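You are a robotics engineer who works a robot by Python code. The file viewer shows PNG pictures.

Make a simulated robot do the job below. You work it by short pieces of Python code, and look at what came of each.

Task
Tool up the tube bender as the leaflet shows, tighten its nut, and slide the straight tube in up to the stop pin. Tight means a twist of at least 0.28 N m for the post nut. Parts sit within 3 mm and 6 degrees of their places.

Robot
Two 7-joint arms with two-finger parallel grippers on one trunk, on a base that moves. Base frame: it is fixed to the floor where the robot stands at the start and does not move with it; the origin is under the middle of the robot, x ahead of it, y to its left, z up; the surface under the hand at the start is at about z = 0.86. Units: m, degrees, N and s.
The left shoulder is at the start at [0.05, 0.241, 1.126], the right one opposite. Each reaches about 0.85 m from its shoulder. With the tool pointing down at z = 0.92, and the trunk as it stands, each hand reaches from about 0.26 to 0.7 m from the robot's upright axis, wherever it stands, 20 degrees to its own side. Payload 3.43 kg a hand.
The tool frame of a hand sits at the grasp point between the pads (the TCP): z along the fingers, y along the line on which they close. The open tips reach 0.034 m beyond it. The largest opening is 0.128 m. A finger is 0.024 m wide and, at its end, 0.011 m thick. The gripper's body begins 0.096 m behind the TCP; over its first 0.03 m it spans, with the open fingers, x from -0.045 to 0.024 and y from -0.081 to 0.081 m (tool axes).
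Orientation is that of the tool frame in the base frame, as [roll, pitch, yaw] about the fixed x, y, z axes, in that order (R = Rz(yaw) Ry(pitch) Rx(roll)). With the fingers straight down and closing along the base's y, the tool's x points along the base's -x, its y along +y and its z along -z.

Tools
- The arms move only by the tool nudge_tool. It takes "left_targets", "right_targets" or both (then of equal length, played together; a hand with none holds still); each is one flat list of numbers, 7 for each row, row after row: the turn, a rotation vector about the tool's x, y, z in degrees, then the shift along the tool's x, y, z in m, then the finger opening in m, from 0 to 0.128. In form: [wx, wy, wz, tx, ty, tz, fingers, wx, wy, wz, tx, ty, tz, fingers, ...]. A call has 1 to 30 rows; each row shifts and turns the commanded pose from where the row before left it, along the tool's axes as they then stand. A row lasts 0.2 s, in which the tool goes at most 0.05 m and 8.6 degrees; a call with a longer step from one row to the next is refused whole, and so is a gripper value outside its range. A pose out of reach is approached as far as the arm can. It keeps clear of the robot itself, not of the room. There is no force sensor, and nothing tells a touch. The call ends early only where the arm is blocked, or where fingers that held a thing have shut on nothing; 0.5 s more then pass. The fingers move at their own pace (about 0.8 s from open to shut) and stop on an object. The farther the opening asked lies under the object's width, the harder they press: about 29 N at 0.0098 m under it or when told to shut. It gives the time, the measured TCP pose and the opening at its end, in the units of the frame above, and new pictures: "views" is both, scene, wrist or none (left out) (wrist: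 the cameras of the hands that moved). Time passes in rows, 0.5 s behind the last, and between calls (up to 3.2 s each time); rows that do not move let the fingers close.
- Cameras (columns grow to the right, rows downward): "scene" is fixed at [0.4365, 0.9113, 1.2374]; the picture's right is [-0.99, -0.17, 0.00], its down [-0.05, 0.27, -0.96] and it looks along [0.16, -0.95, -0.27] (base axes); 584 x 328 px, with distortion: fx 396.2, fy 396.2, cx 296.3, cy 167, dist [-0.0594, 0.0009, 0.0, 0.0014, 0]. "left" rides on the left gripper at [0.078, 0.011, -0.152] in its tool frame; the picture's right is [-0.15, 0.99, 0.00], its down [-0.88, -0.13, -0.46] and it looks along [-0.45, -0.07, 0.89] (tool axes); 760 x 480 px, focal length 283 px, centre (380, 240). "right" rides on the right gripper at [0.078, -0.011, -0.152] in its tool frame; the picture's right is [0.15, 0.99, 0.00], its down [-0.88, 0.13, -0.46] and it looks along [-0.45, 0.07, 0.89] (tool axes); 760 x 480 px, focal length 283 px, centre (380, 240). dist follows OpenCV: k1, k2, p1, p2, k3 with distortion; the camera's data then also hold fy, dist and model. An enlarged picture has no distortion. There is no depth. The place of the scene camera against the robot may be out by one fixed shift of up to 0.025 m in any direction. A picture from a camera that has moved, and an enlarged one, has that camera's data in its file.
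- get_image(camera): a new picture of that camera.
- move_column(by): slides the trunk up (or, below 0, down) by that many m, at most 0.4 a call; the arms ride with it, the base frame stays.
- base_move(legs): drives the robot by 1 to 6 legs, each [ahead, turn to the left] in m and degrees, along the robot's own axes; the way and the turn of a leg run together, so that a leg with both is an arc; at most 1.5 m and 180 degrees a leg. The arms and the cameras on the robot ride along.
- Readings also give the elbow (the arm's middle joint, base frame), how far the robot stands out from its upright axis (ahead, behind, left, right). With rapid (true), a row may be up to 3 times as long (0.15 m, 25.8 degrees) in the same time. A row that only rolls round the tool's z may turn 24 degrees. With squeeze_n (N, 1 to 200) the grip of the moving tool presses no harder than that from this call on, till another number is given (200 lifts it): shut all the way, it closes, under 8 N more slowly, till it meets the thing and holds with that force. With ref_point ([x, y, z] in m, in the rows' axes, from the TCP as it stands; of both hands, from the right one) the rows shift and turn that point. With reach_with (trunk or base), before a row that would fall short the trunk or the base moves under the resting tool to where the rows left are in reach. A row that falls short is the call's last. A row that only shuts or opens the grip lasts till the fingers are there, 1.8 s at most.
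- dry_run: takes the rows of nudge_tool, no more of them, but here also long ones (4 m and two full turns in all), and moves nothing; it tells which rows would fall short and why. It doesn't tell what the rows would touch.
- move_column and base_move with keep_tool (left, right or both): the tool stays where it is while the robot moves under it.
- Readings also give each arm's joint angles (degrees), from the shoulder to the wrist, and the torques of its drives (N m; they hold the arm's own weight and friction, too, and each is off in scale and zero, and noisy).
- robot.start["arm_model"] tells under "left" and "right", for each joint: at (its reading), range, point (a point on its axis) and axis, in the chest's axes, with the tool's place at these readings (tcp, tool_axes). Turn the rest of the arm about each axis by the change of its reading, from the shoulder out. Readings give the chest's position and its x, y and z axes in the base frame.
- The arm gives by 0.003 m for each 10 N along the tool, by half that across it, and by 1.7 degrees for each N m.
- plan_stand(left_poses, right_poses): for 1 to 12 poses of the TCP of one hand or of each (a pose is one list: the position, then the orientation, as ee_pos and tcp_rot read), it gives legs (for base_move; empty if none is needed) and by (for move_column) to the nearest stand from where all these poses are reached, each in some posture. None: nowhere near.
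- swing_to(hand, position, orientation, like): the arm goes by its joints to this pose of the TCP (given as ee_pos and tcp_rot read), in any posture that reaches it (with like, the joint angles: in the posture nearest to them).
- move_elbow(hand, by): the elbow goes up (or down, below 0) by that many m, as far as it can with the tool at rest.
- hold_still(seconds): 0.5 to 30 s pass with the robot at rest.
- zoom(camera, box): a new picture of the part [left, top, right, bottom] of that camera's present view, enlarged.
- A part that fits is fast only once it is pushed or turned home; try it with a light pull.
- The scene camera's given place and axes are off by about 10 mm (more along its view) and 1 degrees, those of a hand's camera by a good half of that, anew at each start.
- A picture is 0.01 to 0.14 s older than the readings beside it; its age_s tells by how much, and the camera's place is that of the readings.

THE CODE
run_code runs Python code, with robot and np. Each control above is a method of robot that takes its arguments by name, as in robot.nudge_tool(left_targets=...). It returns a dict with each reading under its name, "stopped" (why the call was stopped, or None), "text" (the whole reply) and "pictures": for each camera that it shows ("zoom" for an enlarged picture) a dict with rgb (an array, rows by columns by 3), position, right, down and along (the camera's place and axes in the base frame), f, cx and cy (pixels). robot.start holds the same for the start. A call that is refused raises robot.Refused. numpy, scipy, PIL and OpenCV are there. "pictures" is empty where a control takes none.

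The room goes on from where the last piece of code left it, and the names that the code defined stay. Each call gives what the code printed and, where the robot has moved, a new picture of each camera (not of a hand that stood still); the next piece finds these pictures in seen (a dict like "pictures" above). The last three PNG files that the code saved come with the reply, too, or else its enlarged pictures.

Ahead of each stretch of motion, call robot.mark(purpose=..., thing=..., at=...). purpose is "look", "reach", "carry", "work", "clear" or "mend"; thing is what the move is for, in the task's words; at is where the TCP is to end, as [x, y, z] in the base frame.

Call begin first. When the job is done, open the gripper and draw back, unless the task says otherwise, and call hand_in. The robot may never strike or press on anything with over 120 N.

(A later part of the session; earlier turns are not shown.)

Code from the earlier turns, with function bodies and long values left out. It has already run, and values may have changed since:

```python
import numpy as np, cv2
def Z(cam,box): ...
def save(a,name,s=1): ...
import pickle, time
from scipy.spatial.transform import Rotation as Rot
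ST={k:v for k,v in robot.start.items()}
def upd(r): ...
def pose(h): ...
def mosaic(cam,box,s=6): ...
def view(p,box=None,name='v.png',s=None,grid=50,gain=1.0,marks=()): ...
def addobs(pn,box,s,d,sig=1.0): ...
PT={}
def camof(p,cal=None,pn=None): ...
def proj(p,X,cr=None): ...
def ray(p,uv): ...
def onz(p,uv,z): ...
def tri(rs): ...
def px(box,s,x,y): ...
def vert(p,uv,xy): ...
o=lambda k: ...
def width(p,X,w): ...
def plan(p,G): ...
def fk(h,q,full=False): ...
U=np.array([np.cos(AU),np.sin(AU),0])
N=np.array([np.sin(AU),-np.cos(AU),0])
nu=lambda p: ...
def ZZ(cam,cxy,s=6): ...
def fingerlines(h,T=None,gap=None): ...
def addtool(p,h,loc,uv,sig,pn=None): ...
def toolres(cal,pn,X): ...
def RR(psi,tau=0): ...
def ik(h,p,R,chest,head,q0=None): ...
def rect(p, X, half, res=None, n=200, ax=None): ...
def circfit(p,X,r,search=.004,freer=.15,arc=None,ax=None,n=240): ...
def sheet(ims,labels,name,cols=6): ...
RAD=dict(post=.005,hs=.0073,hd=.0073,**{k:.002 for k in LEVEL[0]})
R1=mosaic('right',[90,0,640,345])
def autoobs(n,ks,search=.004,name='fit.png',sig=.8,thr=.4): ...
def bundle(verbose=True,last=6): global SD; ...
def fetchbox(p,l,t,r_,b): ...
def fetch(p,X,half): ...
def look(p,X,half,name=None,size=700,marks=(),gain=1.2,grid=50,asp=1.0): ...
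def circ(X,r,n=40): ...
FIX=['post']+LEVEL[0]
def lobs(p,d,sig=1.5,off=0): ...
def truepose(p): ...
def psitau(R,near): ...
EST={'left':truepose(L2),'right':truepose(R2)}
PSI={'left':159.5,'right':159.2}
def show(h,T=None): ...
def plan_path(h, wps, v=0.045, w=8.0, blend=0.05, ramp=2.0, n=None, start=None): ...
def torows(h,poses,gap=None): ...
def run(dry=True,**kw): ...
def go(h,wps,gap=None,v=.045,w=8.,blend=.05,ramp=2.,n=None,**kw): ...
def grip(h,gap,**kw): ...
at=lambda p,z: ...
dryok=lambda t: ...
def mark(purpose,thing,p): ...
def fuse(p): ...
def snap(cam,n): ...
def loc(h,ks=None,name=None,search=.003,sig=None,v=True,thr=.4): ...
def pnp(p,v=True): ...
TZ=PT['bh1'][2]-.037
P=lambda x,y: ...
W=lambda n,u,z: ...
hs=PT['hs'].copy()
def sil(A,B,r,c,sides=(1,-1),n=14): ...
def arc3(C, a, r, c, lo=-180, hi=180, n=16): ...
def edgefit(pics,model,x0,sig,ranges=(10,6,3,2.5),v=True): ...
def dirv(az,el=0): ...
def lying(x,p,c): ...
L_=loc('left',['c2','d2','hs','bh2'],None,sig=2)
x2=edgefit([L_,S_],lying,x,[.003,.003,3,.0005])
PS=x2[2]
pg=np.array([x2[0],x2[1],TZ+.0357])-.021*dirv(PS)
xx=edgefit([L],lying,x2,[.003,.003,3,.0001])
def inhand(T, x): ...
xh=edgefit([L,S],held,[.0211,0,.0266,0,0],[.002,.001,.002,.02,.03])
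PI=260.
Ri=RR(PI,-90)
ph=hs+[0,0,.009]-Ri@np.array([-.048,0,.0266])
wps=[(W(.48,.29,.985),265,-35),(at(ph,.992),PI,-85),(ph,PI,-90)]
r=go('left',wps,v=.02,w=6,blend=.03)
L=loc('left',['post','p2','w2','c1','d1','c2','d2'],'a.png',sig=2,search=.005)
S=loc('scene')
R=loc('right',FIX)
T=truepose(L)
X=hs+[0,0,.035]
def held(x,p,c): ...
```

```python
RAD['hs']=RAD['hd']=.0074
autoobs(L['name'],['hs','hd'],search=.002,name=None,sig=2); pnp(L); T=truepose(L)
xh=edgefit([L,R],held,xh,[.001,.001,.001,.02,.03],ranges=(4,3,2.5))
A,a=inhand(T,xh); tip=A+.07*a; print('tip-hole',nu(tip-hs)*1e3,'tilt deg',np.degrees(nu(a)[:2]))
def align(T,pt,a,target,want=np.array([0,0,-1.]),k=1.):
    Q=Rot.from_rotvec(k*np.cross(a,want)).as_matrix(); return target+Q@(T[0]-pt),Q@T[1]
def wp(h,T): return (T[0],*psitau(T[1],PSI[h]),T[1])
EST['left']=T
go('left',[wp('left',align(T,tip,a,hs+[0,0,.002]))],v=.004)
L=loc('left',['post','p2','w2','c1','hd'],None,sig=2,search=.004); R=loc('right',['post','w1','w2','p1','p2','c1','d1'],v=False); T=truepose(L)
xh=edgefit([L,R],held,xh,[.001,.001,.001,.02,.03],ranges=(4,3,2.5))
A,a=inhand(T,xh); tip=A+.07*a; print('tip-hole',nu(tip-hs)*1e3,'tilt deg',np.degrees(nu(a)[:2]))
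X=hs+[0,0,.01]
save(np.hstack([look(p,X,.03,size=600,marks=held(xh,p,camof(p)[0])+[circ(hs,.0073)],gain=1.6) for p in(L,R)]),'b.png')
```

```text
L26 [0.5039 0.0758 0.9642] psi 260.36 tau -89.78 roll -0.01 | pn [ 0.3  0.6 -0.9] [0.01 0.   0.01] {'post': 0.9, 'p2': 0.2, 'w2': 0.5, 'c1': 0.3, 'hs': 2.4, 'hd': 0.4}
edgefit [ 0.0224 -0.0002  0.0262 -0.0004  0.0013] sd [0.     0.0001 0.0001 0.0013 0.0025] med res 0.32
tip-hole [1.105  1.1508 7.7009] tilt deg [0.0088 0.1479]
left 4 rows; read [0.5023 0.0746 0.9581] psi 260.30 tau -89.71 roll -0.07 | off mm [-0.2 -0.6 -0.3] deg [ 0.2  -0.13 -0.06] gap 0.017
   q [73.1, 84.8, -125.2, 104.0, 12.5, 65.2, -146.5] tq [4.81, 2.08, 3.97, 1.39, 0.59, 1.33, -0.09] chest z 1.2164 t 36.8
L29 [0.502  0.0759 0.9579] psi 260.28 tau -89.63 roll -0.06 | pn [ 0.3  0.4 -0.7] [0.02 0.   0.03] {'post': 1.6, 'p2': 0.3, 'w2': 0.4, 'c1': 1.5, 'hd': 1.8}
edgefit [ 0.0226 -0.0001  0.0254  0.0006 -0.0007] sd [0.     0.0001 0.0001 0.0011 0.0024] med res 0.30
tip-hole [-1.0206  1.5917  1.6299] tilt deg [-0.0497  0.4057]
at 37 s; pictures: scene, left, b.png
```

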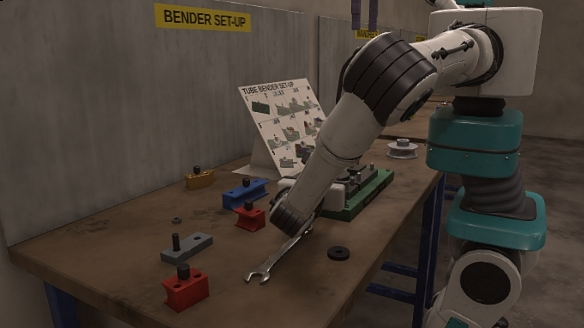

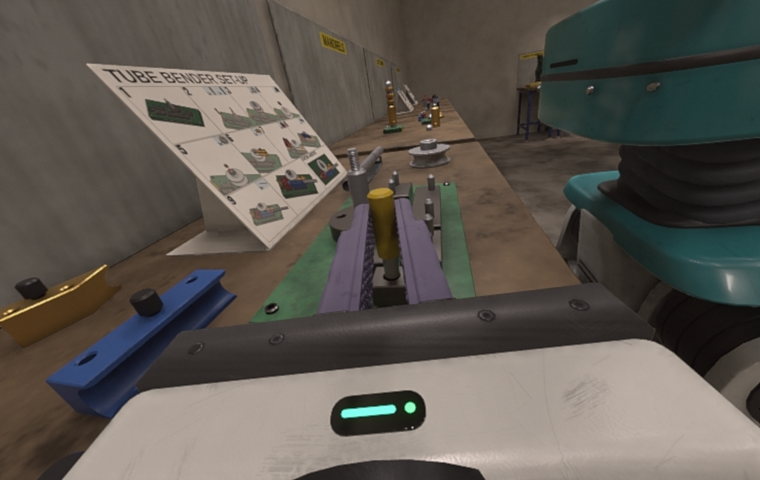

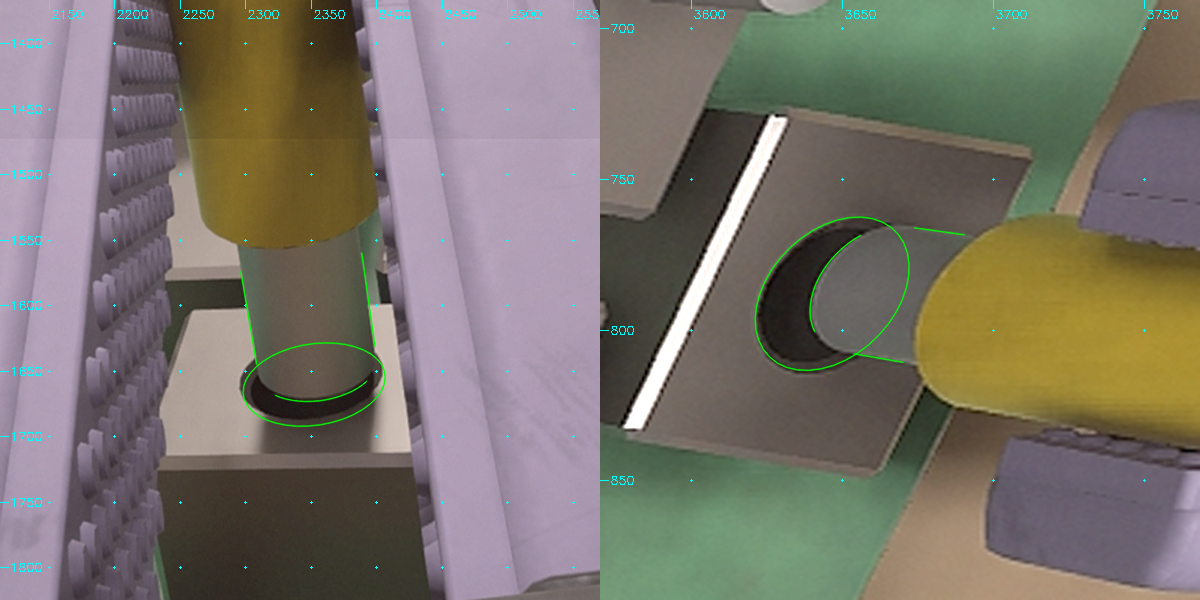

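```python
EST['left']=T
p=T[0]+W(.0006,-.0009,0); pe=p-[0,0,.0016+.0205+.001]
mark('work','stop pin',pe)
go('left',[wp('left',(p-[0,0,.002],T[1])),wp('left',(pe,T[1]))],v=.004)
L=loc('left',['post','p2','w2','c1','hd'],None,sig=2,search=.004); R=loc('right',['post','w1','w2','p1','p2','c1','d1'],v=False); T=truepose(L)
X,rr,v,s=circfit(R,hs+[0,0,.05],.007,search=.004) if fetch(R,hs+[0,0,.05],.015) else None
print('top by right cam',vert(R,proj(R,X),hs)-hs)
A,a=inhand(T,xh); tip=A+.07*a; print('tip-hole',nu(tip-hs)*1e3,'tilt deg',np.degrees(nu(a)[:2]))
X=hs+[0,0,.02]
save(np.hstack([look(p,X,.04,size=600,marks=held(xh,p,camof(p)[0])+[circ(hs,.009)],gain=1.6) for p in(L,R)]),'b.png')
```

```text
left 8 rows; read [0.5016 0.0734 0.9374] psi 260.10 tau -89.74 roll -0.15 | off mm [-0.6 -1.4  2.6] deg [-0.12 -0.07 -0.18] gap 0.017
   q [69.7, 80.8, -125.6, 100.4, 15.5, 66.5, -150.8] tq [4.44, 2.19, 3.14, 0.56, 0.2, 0.68, -0.12] chest z 1.2165 t 38.7
L31 [0.5023 0.0739 0.9369] psi 260.22 tau -89.76 roll -0.12 | pn [ 0.8  0.1 -1.3] [ 0.02 -0.01  0.01] {'c1': 2.4}
top by right cam [ 0.0005 -0.0002  0.0502]
tip-hole [ -0.0359  -0.2055 -19.3234] tilt deg [0.0322 0.296 ]
at 39 s; pictures: scene, left, b.png
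```

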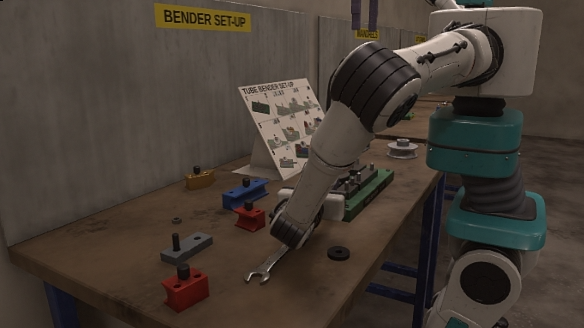

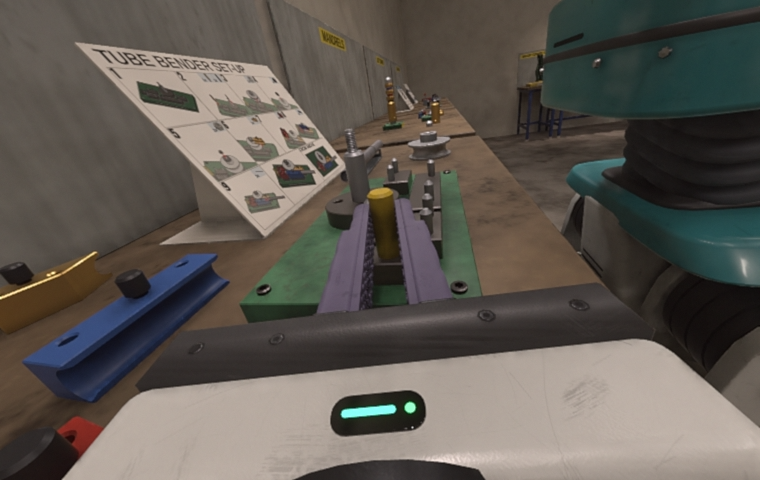

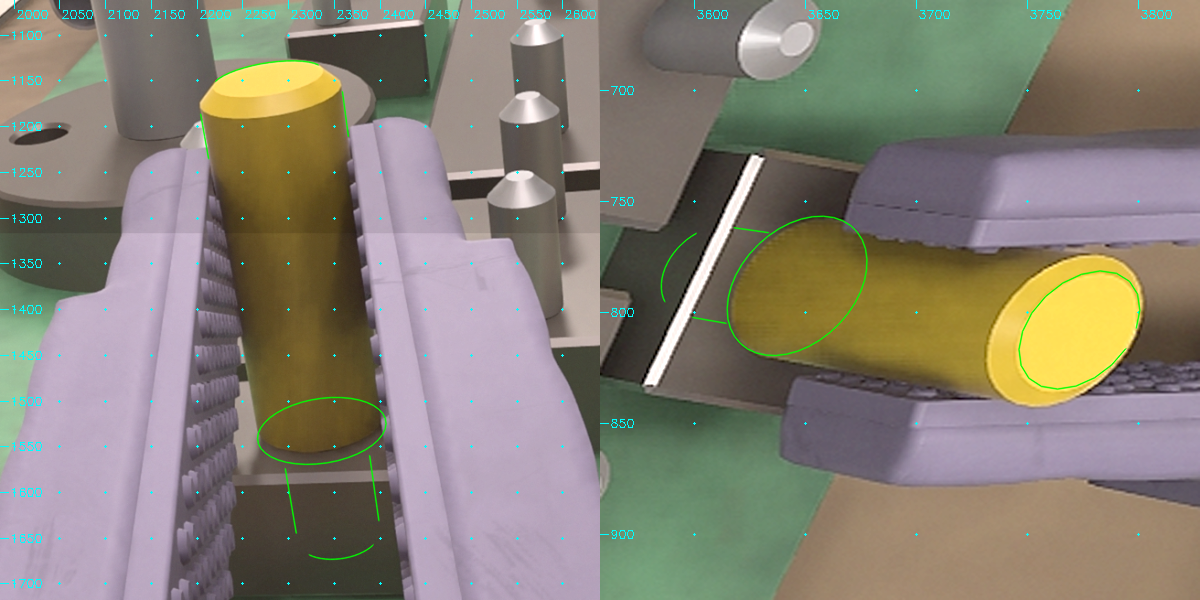

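```python
mark('clear','stop pin',EST['left'][0]-.03*dirv(PI)+[0,0,.03])
run(dry=False,left=([(EST['left'][0]+[0,0,.001],EST['left'][1],PI)]*2,0.038))
PT['yp_old']=PT['yp']; 
bp=PT['bp'].copy(); PS=339.7
mark('reach','drive pin',at(bp,bp[2]+.034-.022))
p0=EST['left'][0]
go('left',[(p0-.035*dirv(PI)+[0,0,.04],PI,-87),(W(.53,.43,1.02),295,-45),(at(bp,1.01),PS-2,-2),(at(bp,bp[2]+.034+.012),PS,0)],v=.035,w=7.5,blend=.05)
L=loc('left',['bp','r1k','r2k','r1h1','r2h1'],'a.png',sig=2.5); T=truepose(L); print(nu(T[0]-bp)*1e3)
S=loc('scene'); look(S,hs+[0,0,.02],.05,'b.png',gain=1.7,marks=[circ(hs+[0,0,.05],.007)],size=500)
```

```text
left 2 rows; read [0.5017 0.0734 0.9372] psi 260.00 tau -90.00 roll -0.10 | off mm [-0.5 -1.4  1.4] deg [-0.37  0.03 -0.28] gap 0.0379
   q [69.6, 80.6, -125.5, 100.0, 15.4, 66.9, -150.7] tq [5.9, 3.72, 3.56, 1.08, 0.35, 1.1, -0.06] chest z 1.2164 t 39.7
left 20 rows; read [0.7583 0.3051 0.9538] psi 339.50 tau 0.10 roll 0.30 | off mm [ 0.6 -2.3 -0.8] deg [-0.25  0.2  -0.2 ] gap 0.0379
   q [60.3, 67.5, -51.3, 70.6, -103.7, 96.6, -1.4] tq [9.96, 5.94, 5.32, 1.33, -0.12, 0.06, -0.12] chest z 1.2164 t 44.2
L33 [0.7584 0.3053 0.9545] psi 339.47 tau 0.10 roll 0.32 | pn [ 0.4 -0.3  0.2] [-0.02  0.    0.03] {'bp': 1.4, 'r2k': 0.5, 'r2h1': 1.6}
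[ 1.4709 -1.7377 45.8702]
at 44 s; pictures: scene, left, a.png, b.png
```

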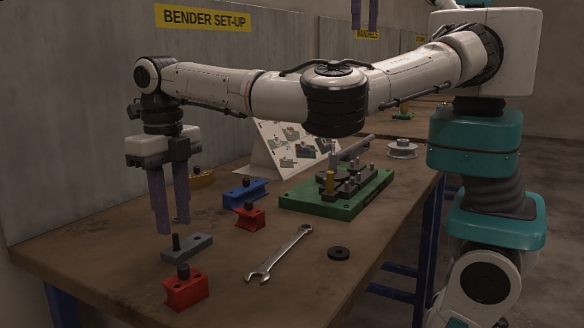

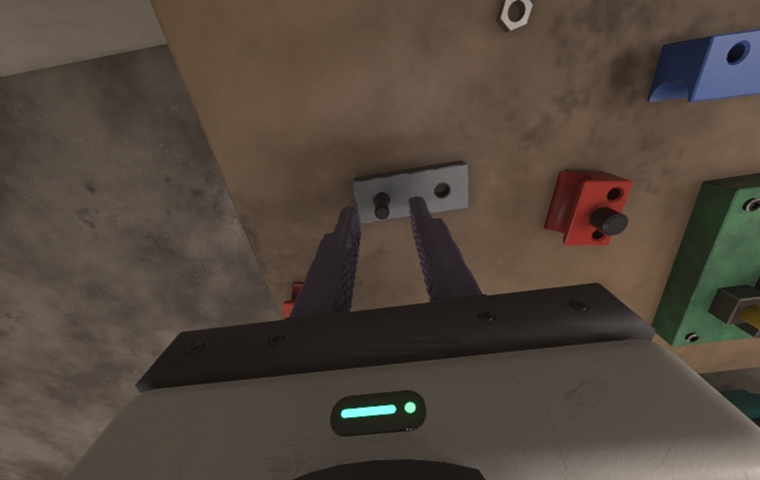

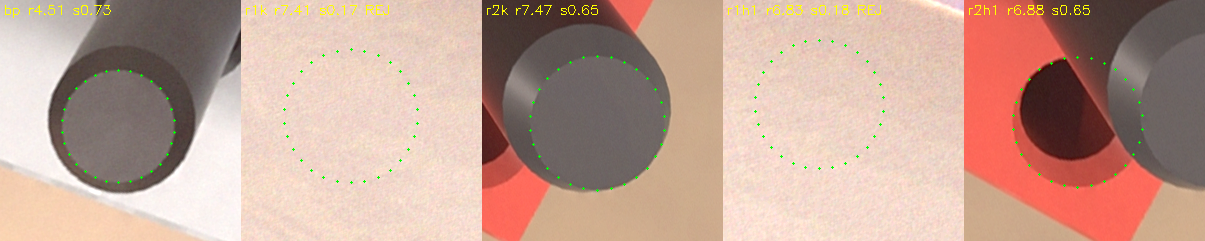

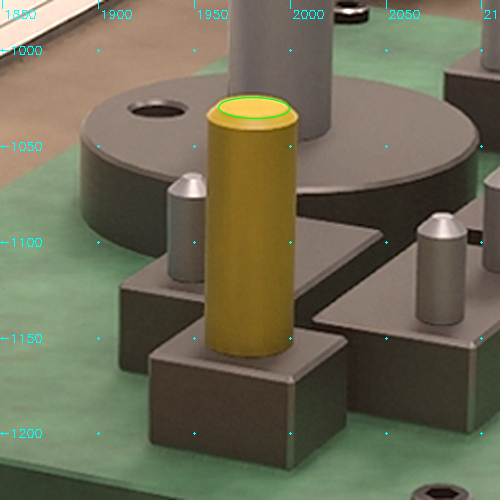

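```python
print(ST['left_elbow'])
RAD['ys']=.007; PT['ys']=hs+[0,0,.0502]
EST['left']=T
pg=at(bp,bp[2]+.034-.023)
go('left',[(pg,PS,0)],v=.012,gap=.028)
L=loc('left',['bp','r2k'],None,sig=2.5); T=truepose(L); e=pg-T[0]; print(nu(e)*1e3)
EST['left']=T
p=T[0]+.7*(e@U)*U
run(dry=False,left=([(p,T[1],PS)]*2,0.0))
assert ST['left_finger_gap']>.008
hd=PT['hd'].copy()
mark('carry','drive pin',at(hd,hd[2]+.039))
go('left',[(at(p,.975),PS,0)],v=.015)
L=loc('left',['r2k','nut','bh2'],None,sig=2.5); S=loc('scene'); T=truepose(L)
def inh(T,x): return T[0]+T[1]@x[:3], T[1]@(np.array([x[3],x[4],1])/np.linalg.norm([1,x[3],x[4]]))
def heldb(x,p,c):
    A,a=inh(T,x); Ln=x[5]
    if p['cam']=='left': return [arc3(A,a,.0045,c,-60,60,8),arc3(A,a,.0045,c,120,240,8),arc3(A+(Ln-.0015)*a,a,.006,c,-60,60,8)]+sil(A+.034*a,A+(Ln-.003)*a,.006,c,n=6)
    return sil(A+.030*a,A+(Ln-.003)*a,.006,c,n=10)+[arc3(A+Ln*a,a,.0045,c,-50,50,8)]
xb=edgefit([L,S],heldb,[0,0,.011,0,0,.048],[.002,.001,.002,.02,.01,.003],ranges=(14,8,4,2.5))
X=T[0]-[0,0,.035]
save(np.hstack([look(p,X,.035,size=600,marks=heldb(xb,p,camof(p)[0]),gain=2) for p in(L,S)]),'b.png')
```

```text
[0.4708, 0.3842, 1.1628]
left 5 rows; read [0.7593 0.3078 0.9184] psi 339.40 tau -0.20 roll 0.10 | off mm [ 1.6  0.4 -1.2] deg [-0.16 -0.15 -0.3 ] gap 0.028
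   q [56.4, 67.1, -52.1, 69.7, -103.7, 91.4, -1.8] tq [10.74, 6.15, 5.37, 0.97, -0.2, 0.1, -0.09] chest z 1.2164 t 45.4
L35 [0.7594 0.3074 0.9194] psi 339.43 tau -0.22 roll 0.14 | pn [-0.1 -0.2  0.5] [-0.02  0.01  0.01] {'bp': 0.8, 'r2k': 1.2}
[-1.6565 -0.5885  0.2068]
left 2 rows; read [0.7587 0.3077 0.9191] psi 340.00 tau -0.40 roll 0.20 | off mm [-0.6  0.7 -0.3] deg [-0.12 -0.14  0.57] gap 0.0107
   q [56.3, 67.3, -52.1, 70.1, -103.6, 91.3, -1.2] tq [10.03, 6.82, 5.26, 0.89, -0.11, 0.2, -0.1] chest z 1.2164 t 46.4
left 6 rows; read [0.7577 0.3073 0.9742] psi 340.00 tau 0.40 roll -0.10 | off mm [-1.6  0.3 -0.8] deg [0.23 0.34 0.3 ] gap 0.0107
   q [62.7, 67.4, -50.8, 70.6, -104.4, 99.7, -1.1] tq [11.0, 5.78, 5.47, 0.94, -0.1, 0.17, -0.14] chest z 1.2164 t 47.9
L36 [0.7582 0.3076 0.9741] psi 339.94 tau 0.36 roll -0.08 | pn [ 0.3  0.2 -0.3] [ 0.01 -0.02  0.01] {'r2k': 1.5, 'nut': 0.5, 'bh2': 0.5}
edgefit [ 0.0006 -0.0004  0.0054 -0.0479 -0.0076  0.0554] sd [0.0006 0.0002 0.0014 0.0118 0.0047 0.0014] med res 0.31
at 48 s; pictures: scene, left, b.png
```

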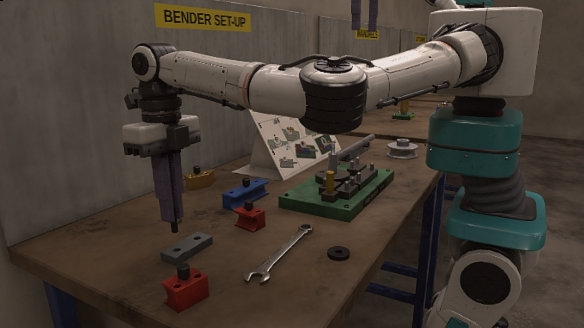

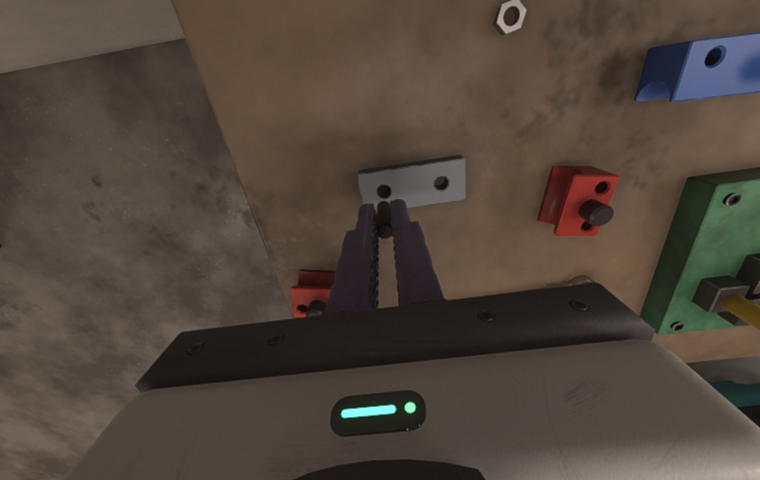

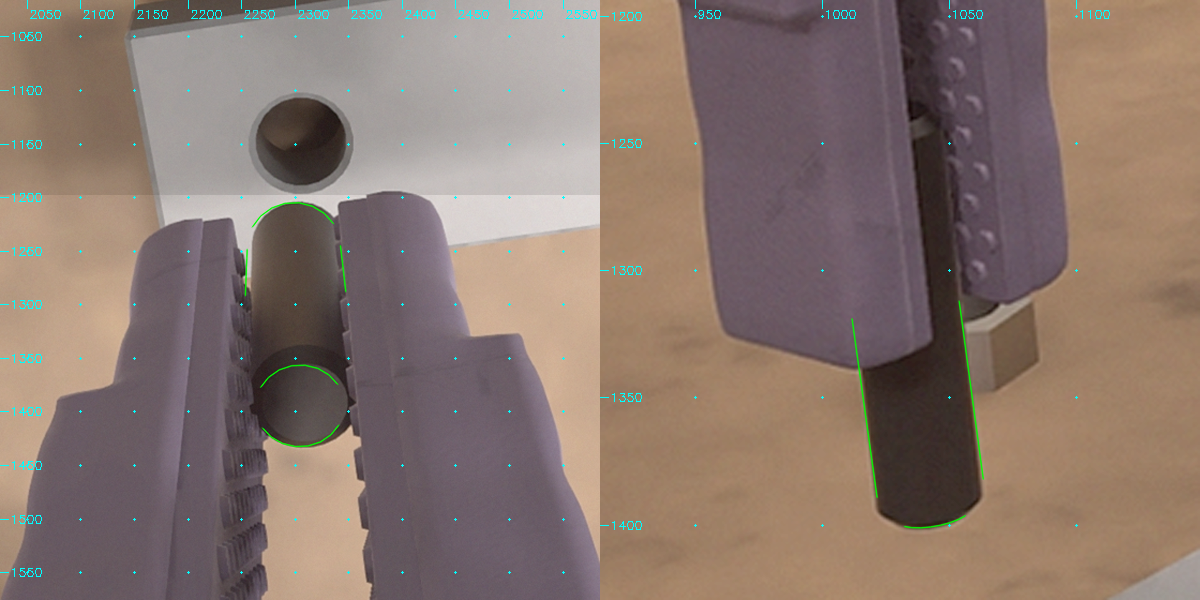

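```python
def heldb(x,p,c):
    A,a=inh(T,x); Ln=.0497
    if p['cam']=='left': return [arc3(A,a,.0045,c,-60,60,8),arc3(A,a,.0045,c,120,240,8),arc3(A+(Ln-.0015)*a,a,.006,c,-60,60,8)]
    return sil(A+.036*a,A+(Ln-.003)*a,.006,c,n=10)+[arc3(A+Ln*a,a,.0045,c,-50,50,8)]
xb=edgefit([L,S],heldb,[-.001,0,.011,0,0],[.002,.0005,.001,.02,.005],ranges=(8,4,2.5))
EST['left']=T
A,a=inh(T,xb); Th=align(T,A+.0497*a,a,hd+[0,0,.005]); print(show('left',Th))
w=wp('left',Th)
r=go('left',[(at(T[0],1.005)-.03*U,PS,0),(at(Th[0],1.005)+.004*N,*w[1:]),w],v=.035,blend=.03,ramp=3); print(r['left_elbow'])
L=loc('left',['w1','w2','d1','d2','c2','ys','p2'],'a.png',sig=2); S=loc('scene'); T=truepose(L)
xb=edgefit([L,S],heldb,xb,[.001,.0003,.001,.02,.003],ranges=(6,4,2.5))
A,a=inh(T,xb); tip=A+.0497*a; print('tip-hole',nu(tip-hd)*1e3,'tilt deg',np.degrees(nu(a)[:2]))
X=hd+[0,0,.015]
save(np.hstack([look(p,X,.035,size=600,marks=heldb(xb,p,camof(p)[0])+[circ(hd,.0074)],gain=2) for p in(L,S)]),'b.png')
```

```text
edgefit [-0.0017 -0.0001  0.0111  0.0037 -0.0168] sd [0.0001 0.0001 0.0001 0.0029 0.0029] med res 0.18
[ 0.5342 -0.1086  0.9745] psi 339.94 tau 0.21 roll 0.96
left 18 rows; read [ 0.5369 -0.1106  0.9739] psi 339.80 tau -0.00 roll 1.00 | off mm [ 2.7 -2.  -0.6] deg [-0.11 -0.19 -0.14] gap 0.0107
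   q [78.5, 28.1, -78.4, 108.0, -97.6, 97.9, 78.8] tq [12.73, -1.09, 5.7, 0.63, -0.23, 0.03, -0.03] chest z 1.2184 t 51.8
[0.564, 0.1904, 1.1646]
L38 [ 0.5365 -0.1105  0.9745] psi 339.85 tau -0.05 roll 1.01 | pn [ 0.4 -0.1  0.4] [ 0.03 -0.01  0.04] {'w1': 1.1, 'w2': 1.5, 'd1': 0.9, 'd2': 1.5}
edgefit [-0.0017 -0.0002  0.0112 -0.0013 -0.0022] sd [0.0001 0.0001 0.0002 0.0019 0.0027] med res 0.18
tip-hole [ 2.8429 -1.746   4.9189] tilt deg [-0.0234 -0.8861]
at 52 s; pictures: scene, left, a.png, b.png
```

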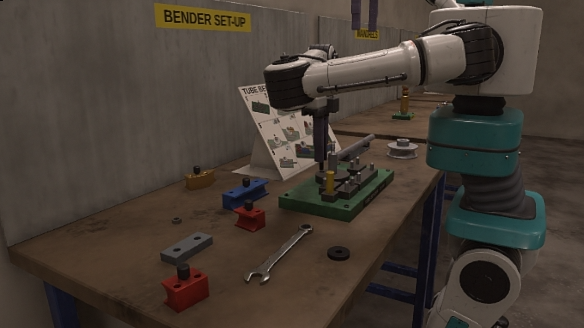

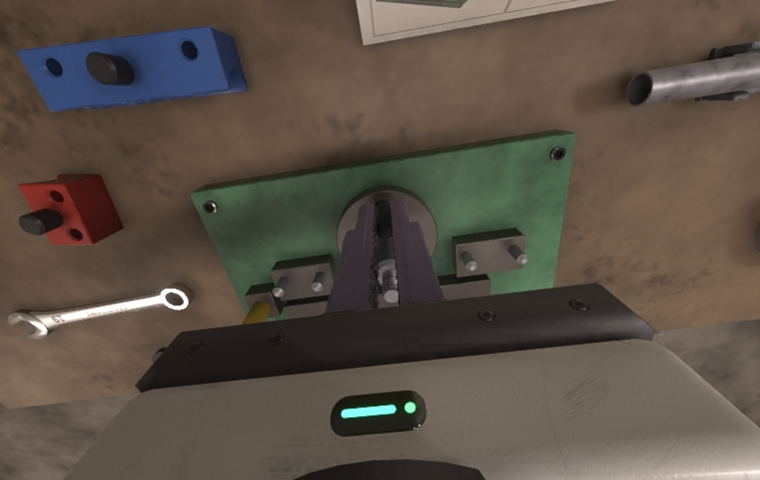

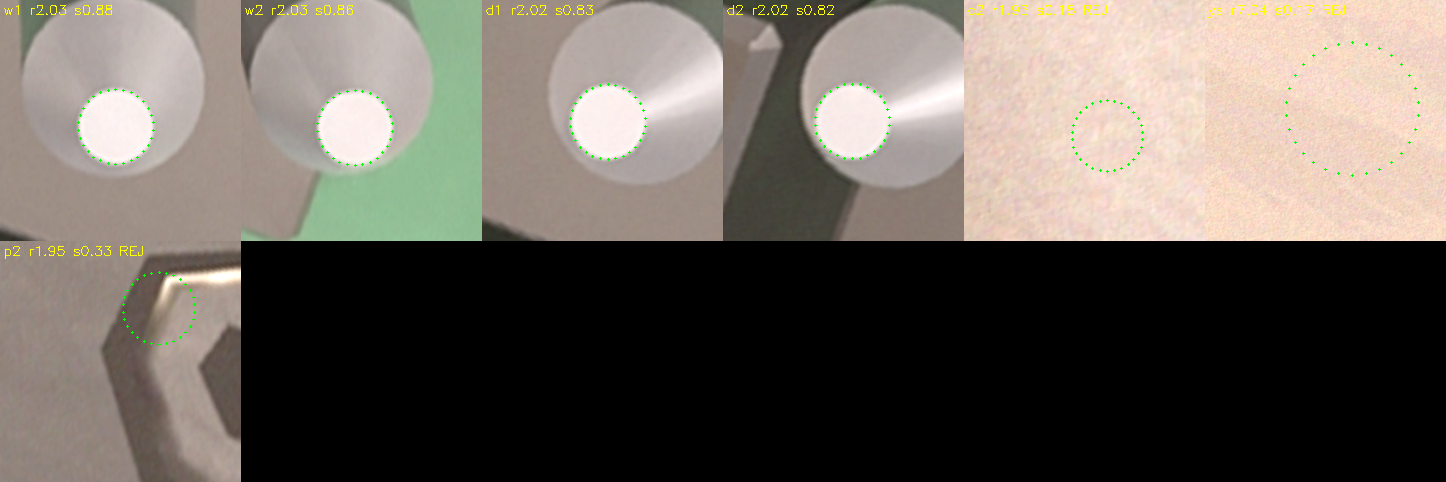

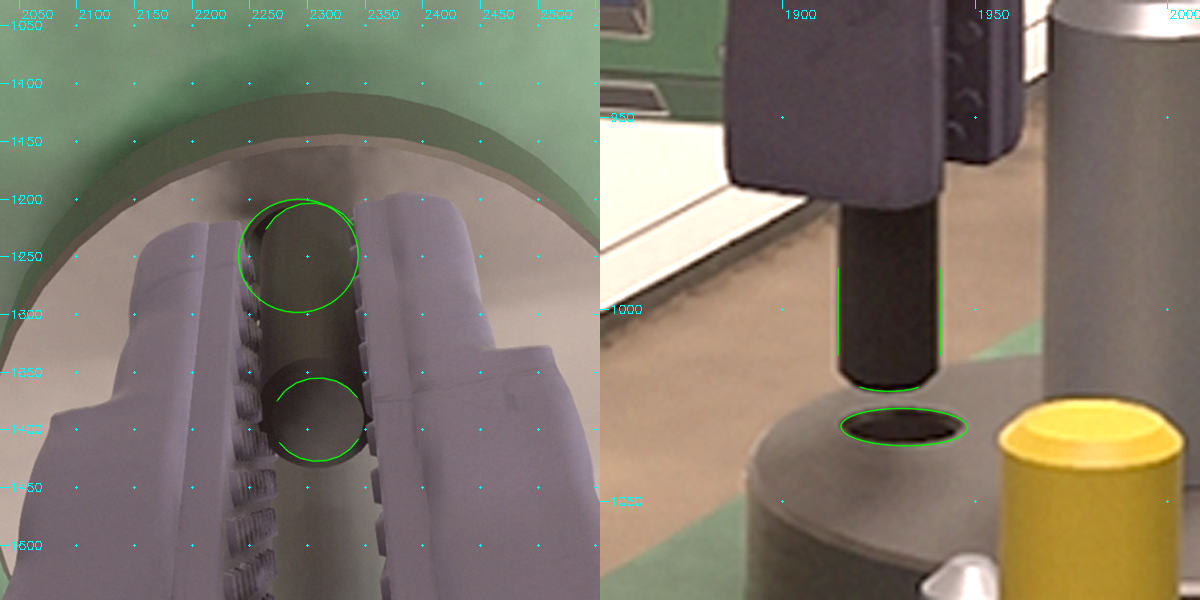

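```python
def blendT(Ta,Tb,k): return Ta[0]+k*(Tb[0]-Ta[0]), Rot.from_rotvec(k*Rot.from_matrix(Tb[1]@Ta[1].T).as_rotvec()).as_matrix()@Ta[1]
def sync(h,T,k=.8): EST[h]=blendT(EST[h],T,k)
xb[4]=0; A,a=inh(T,xb); sync('left',T)
go('left',[wp('left',align(T,A+.0497*a,a,hd+[0,0,.0015]))],v=.003)
L=loc('left',['w1','w2','d1','d2'],None,sig=2); S=loc('scene'); T=truepose(L)
xb=edgefit([L,S],heldb,xb,[.001,.0003,.001,.02,.001],ranges=(4,2.5))
A,a=inh(T,xb); tip=A+.0497*a; print('tip-hole',nu(tip-hd)*1e3,'tilt deg',np.degrees(nu(a)[:2]))
if np.linalg.norm((tip-hd)[:2])<.0017:
    sync('left',T,.7); T1=align(T,tip,a,hd-[0,0,.001]); T2=align(T,tip,a,hd-[0,0,.0215])
    mark('work','drive pin',T2[0])
    go('left',[wp('left',T1),wp('left',T2)],v=.004)
    L=loc('left',['w1','w2','d1','d2'],None,sig=2); S=loc('scene'); T=truepose(L)
    A,a=inh(T,xb); tip=A+.0497*a; print('tip-hole',nu(tip-hd)*1e3,'tilt deg',np.degrees(nu(a)[:2]))
X=hd+[0,0,.015]
save(np.hstack([look(p,X,.035,size=600,marks=heldb(xb,p,camof(p)[0])+[circ(hd,.0074)],gain=2) for p in(L,S)]),'b.png')
```

```text
left 4 rows; read [ 0.5319 -0.109   0.9708] psi 339.80 tau -0.10 roll 0.00 | off mm [-2.2 -0.2 -0.3] deg [-0.01 -0.03 -0.05] gap 0.0107
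   q [78.5, 27.9, -79.0, 108.7, -98.0, 98.4, 79.7] tq [12.58, -0.09, 5.84, 0.64, -0.2, 0.1, -0.09] chest z 1.2184 t 52.8
L40 [ 0.5331 -0.1084  0.9716] psi 339.87 tau -0.12 roll 0.01 | pn [ 0.6 -0.3  0.6] [ 0.01 -0.    0.02] {'w1': 1.0, 'w2': 1.5, 'd1': 1.0, 'd2': 1.3}
edgefit [-0.0014 -0.0001  0.0105 -0.0038  0.0001] sd [0.0001 0.0001 0.0002 0.0018 0.0009] med res 0.21
tip-hole [-0.7587 -0.0336  2.7325] tilt deg [-0.0958 -0.0111]
left 9 rows; read [ 0.5327 -0.108   0.9494] psi 339.70 tau -0.20 roll 0.00 | off mm [-1.   0.6  2. ] deg [ 0.    0.02 -0.17] gap 0.0107
   q [76.4, 28.1, -80.6, 108.2, -100.7, 96.4, 79.0] tq [10.92, -0.66, 4.09, 0.75, -0.18, 0.07, -0.08] chest z 1.2185 t 54.7
L42 [ 0.5338 -0.1084  0.95  ] psi 339.84 tau -0.19 roll 0.04 | pn [ 0.7 -0.6  0.1] [ 0.   -0.    0.02] {'w1': 0.9, 'w2': 1.0, 'd1': 0.5, 'd2': 0.5}
tip-hole [ -0.0638   0.2021 -18.8557] tilt deg [-0.03   -0.0422]
at 55 s; pictures: scene, left, b.png
```

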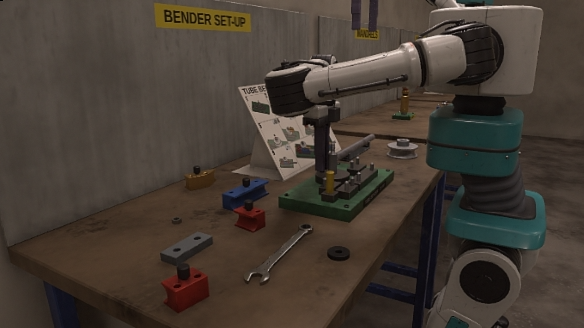

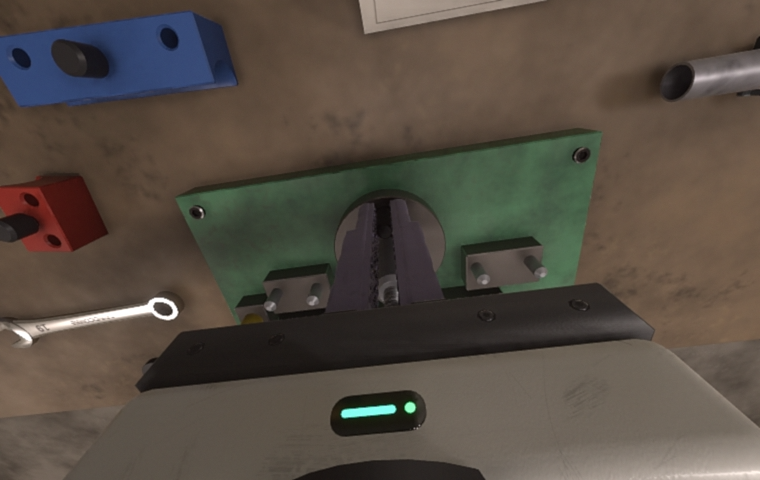

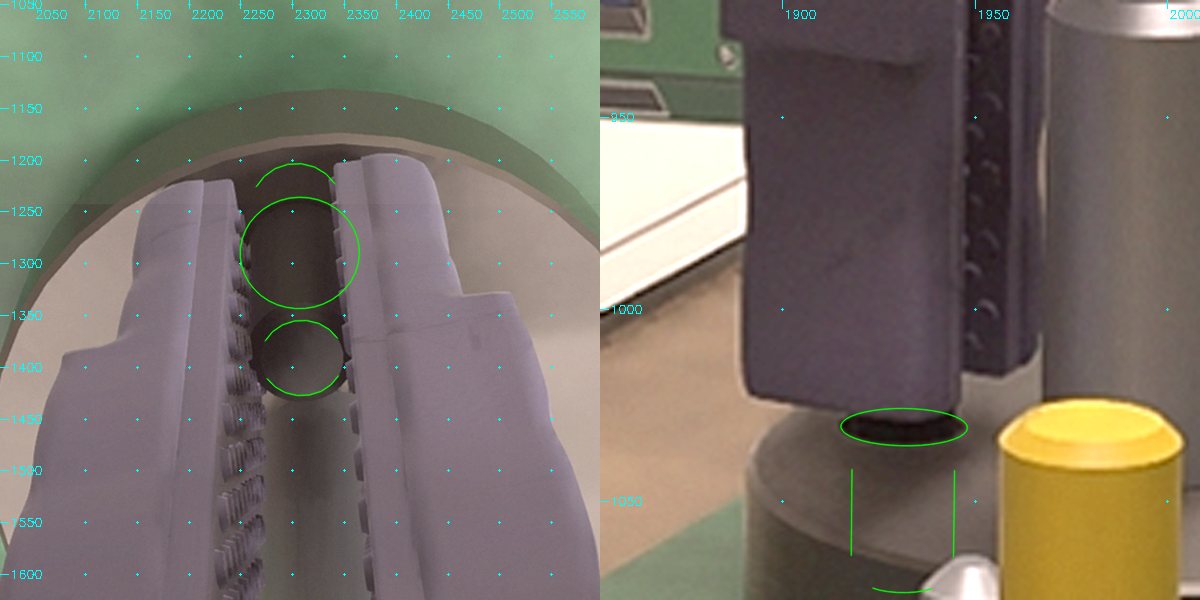

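```python
mark('clear','drive pin',W(.45,.40,1.14))
run(dry=False,left=([(EST['left'][0]+[0,0,.0015],EST['left'][1],PS)]*2,0.034))
R=loc('right',['die','w1','w2','p2'],None)
die=PT['die'].copy(); dz=die[2]-.020
for p in (R,R1):
    if 'have' in p: fetch(p,at(die,dz),.06)
    C,rr,v1,s=circfit(p,at(die,dz),.0522,search=.003,freer=.02,n=500); Hh,r2,v2,s=circfit(p,at(die,dz)+.0307*dirv(230.8),.0076,search=.003,freer=.06,arc=[(120,290)],n=500)
    print(C,rr,Hh,r2,np.linalg.norm(Hh-C),np.degrees(np.arctan2(*(Hh-C)[1::-1]))%360)
    if p is R: save(np.hstack([v1,v2]),'a.png'); HAZ=np.degrees(np.arctan2(*(Hh-C)[1::-1]))%360
EST['right']=truepose(R)
PR=HAZ-180
mark('reach','bend die',at(die,die[2]+.034-.0175))
wl=[(at(EST['left'][0],1.06)+.004*N,PS,0),(W(.46,.40,1.14),375,0)]
wr=[(at(die,1.05),PR,0),(at(die,die[2]+.034+.012),PR,0)]
n=max(len(plan_path('left',wl,v=.04)),len(plan_path('right',wr)))
r=run(left=(plan_path('left',wl,v=.04,n=n),[.034]*8+[.062]*(n-8)),right=(plan_path('right',wr,n=n),.068)); print(r['left_elbow'],r['right_elbow'])
R=loc('right',['die'],'b.png',sig=2.5); T=truepose(R); print(nu(T[0]-die)*1e3)
```

```text
left 2 rows; read [ 0.5338 -0.1082  0.9485] psi 339.70 tau -0.10 roll 0.00 | off mm [ 0.1  0.4 -0.4] deg [ 0.04  0.11 -0.17] gap 0.0334
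   q [76.3, 28.1, -80.7, 108.4, -100.8, 96.3, 79.1] tq [13.2, -0.11, 5.79, 0.68, -0.15, 0.14, -0.09] chest z 1.2184 t 55.7
R44 [ 0.4326 -0.3597  1.3161] psi 159.25 tau 0.09 roll 0.18 | pn [-0.3  0.4 -0.3] [0.06 0.02 0.06] {'die': 0.4, 'w1': 0.2, 'w2': 0.2, 'p2': 0.2}
[ 0.2834 -0.5026  0.8969] 0.052889491297766655 [ 0.2642 -0.5267  0.8969] 0.007894071991446544 0.0309197458154202 231.46168783473098
[ 0.2836 -0.5026  0.8969] 0.05286415143327061 [ 0.2642 -0.5268  0.8969] 0.007843484025666068 0.03103165688974135 231.42548853317118
left 17 rows; read [0.5684 0.2165 1.1405] psi 375.00 tau -0.10 roll -0.10 | off mm [-1.9  1.1  0.5] deg [ 0.12 -0.07  0.  ] gap 0.0615
   q [119.9, 83.2, -89.4, 117.0, -72.1, 115.1, 73.4] tq [5.48, -5.08, 4.96, -2.09, -0.15, 0.06, -0.15] chest z 1.2166 t 59.6
right 17 rows; read [ 0.2829 -0.5032  0.9626] psi 51.60 tau 0.10 roll -0.10 | off mm [-0.7 -0.7 -0.3] deg [-0.02  0.14  0.14] gap 0.0684
   q [130.1, 91.4, -133.6, 130.2, -92.8, 88.0, -33.0] tq [4.96, -5.46, 5.3, 0.61, -0.07, 0.0, -0.01] chest z 1.2166 t 59.6
[0.4111, 0.436, 1.2452] [-0.0064, -0.5795, 1.2101]
R45 [ 0.2834 -0.503   0.9625] psi 51.58 tau 0.10 roll -0.10 | pn [ 1.1  0.6 -0.3] [ 0.01 -0.01 -0.  ] {'die': 3.0}
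[ 0.0742 -0.5513 45.6411]
at 60 s; pictures: scene, right, left, a.png, b.png
```

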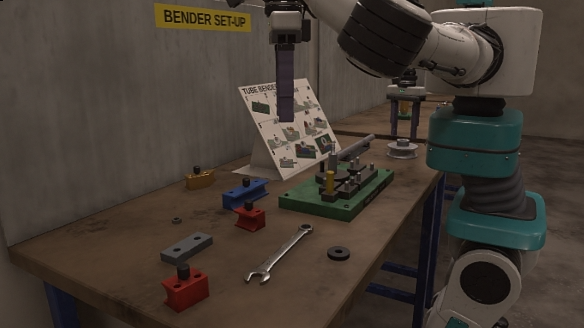

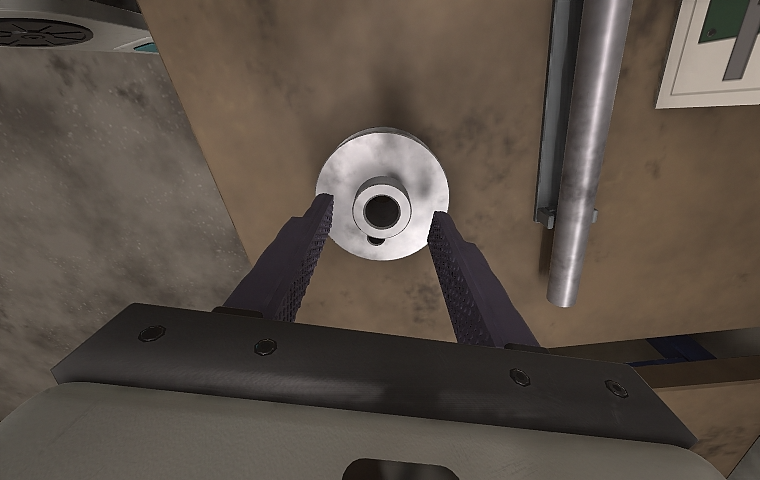

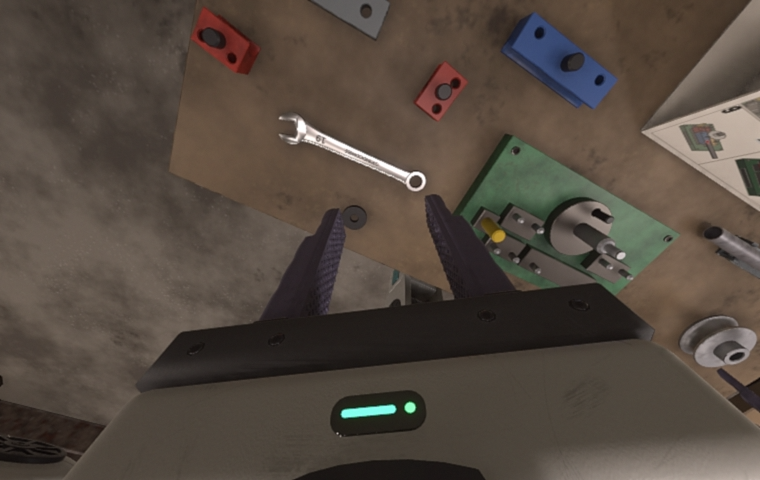

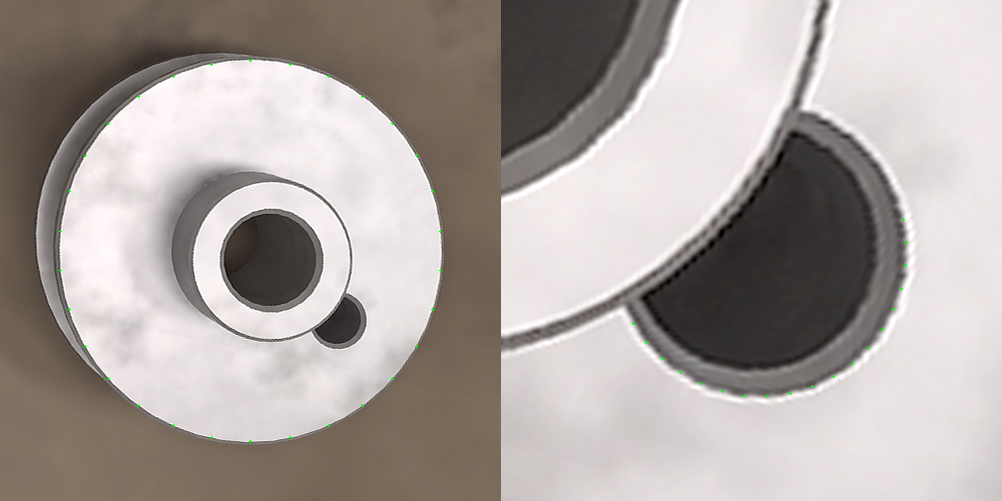

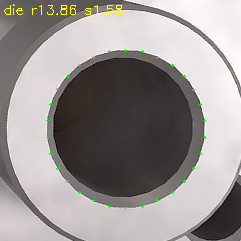

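```python
RAD['die']=.0138
PT['r2h2']=PT['r2h1']+.036*dirv(-23); PT['r2h2'][2]=PT['r2h1'][2]
L=loc('left',['post','d1','d2','c1','w2','r2k','r2h1','r2h2','r1k','r1h1','bh1','bh2','bk'],'a.png',search=.004); S=loc('scene')
t0=time.time(); bundle(last=3); print(time.time()-t0)
hd=PT['hd'].copy(); hs=PT['hs'].copy(); post=PT['post'].copy(); die=PT['die'].copy(); TZ=PT['bh1'][2]-.037; print(TZ,die,post,hd,nu(hd-post))
fetch(L,hd+[0,0,.03],.012); X,rr,v,s=circfit(L,hd+[0,0,.03],.0045,search=.003); print('drive pin top',vert(L,proj(L,X),hd)-hd)
T=truepose(R)
save(np.hstack([look(S,hd+[0,0,.02],.035,size=600,marks=[circ(hd+[0,0,.0297],.0045)],gain=2),look(R,die,.055,size=600,marks=fingerlines('right',T)+[circ(die,.0138),circ(die-[0,0,.02],.0529),circ(die-[0,0,.02]+.031*dirv(HAZ),.0079)],gain=1)]),'b.png')
sync('right',T,1); pg=at(die,die[2]+.034-.0175)
go('right',[(pg,PR,0)],v=.012,gap=.058)
R=loc('right',['die'],None,sig=2.5); T=truepose(R); print(T[1].T@(die-T[0])*1e3)
```

```text
drop r2h2 18.16284725556494
L46 [0.5694 0.2164 1.1419] psi 375.01 tau 0.04 roll -0.21 | pn [1.4 0.5 0.4] [0.05 0.14 0.04] {'post': 0.2, 'd1': 0.8, 'd2': 0.9, 'c1': 0.7, 'w2': 0.0, 'r2k': 1.0, 'r2h1': 0.5, 'r1k': 0.4, 'r1h1': 0.8, 'bh1': 0.7, 'bh2': 1.0, 'bk': 0.8}
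scene [ 3.37 11.76  2.34] [-0.53  0.24  0.53] sd [0.83 0.84 0.69]
left [ -2.98   4.45 -10.76] [0.51 0.03 0.12] sd [0.22 0.26 0.25]
right [-0.55  0.73  3.4 ] [ 0.21 -0.14 -0.81] sd [0.34 0.32 0.41]
R44 4 rms 0.11 worst die 0.2 [-0.15  0.21 -0.1 ] [0.03 0.01 0.03]
R45 1 rms 1.11 worst die 1.1 [ 0.33  0.14 -0.11] [ 0. -0. -0.]
L46 12 rms 0.21 worst c1 0.4 [0.35 0.24 0.13] [0.03 0.03 0.03]
3.3283345699310303
0.860289293957303 [ 0.2829 -0.5029  0.9177] [ 0.5032 -0.0975  0.9905] [ 0.5321 -0.1083  0.9095] [ 0.0308 -0.     -0.081 ]
drive pin top [-0.0003  0.0001  0.0297]
right 5 rows; read [ 0.2837 -0.503   0.9335] psi 51.60 tau 0.10 roll -0.10 | off mm [ 0.8 -0.1 -0.7] deg [-0.02  0.14  0.14] gap 0.0581
   q [126.0, 90.3, -136.0, 129.5, -96.4, 82.5, -32.5] tq [4.47, -5.65, 4.99, 0.83, -0.08, -0.13, 0.04] chest z 1.2166 t 60.9
R48 [ 0.2833 -0.5033  0.9342] psi 51.62 tau 0.07 roll -0.18 | pn [ 0.   0.1 -0. ] [ 0. -0. -0.] {'die': 0.2}
[ 0.1565 -0.4832 16.4968]
at 61 s; pictures: scene, right, a.png, b.png
```

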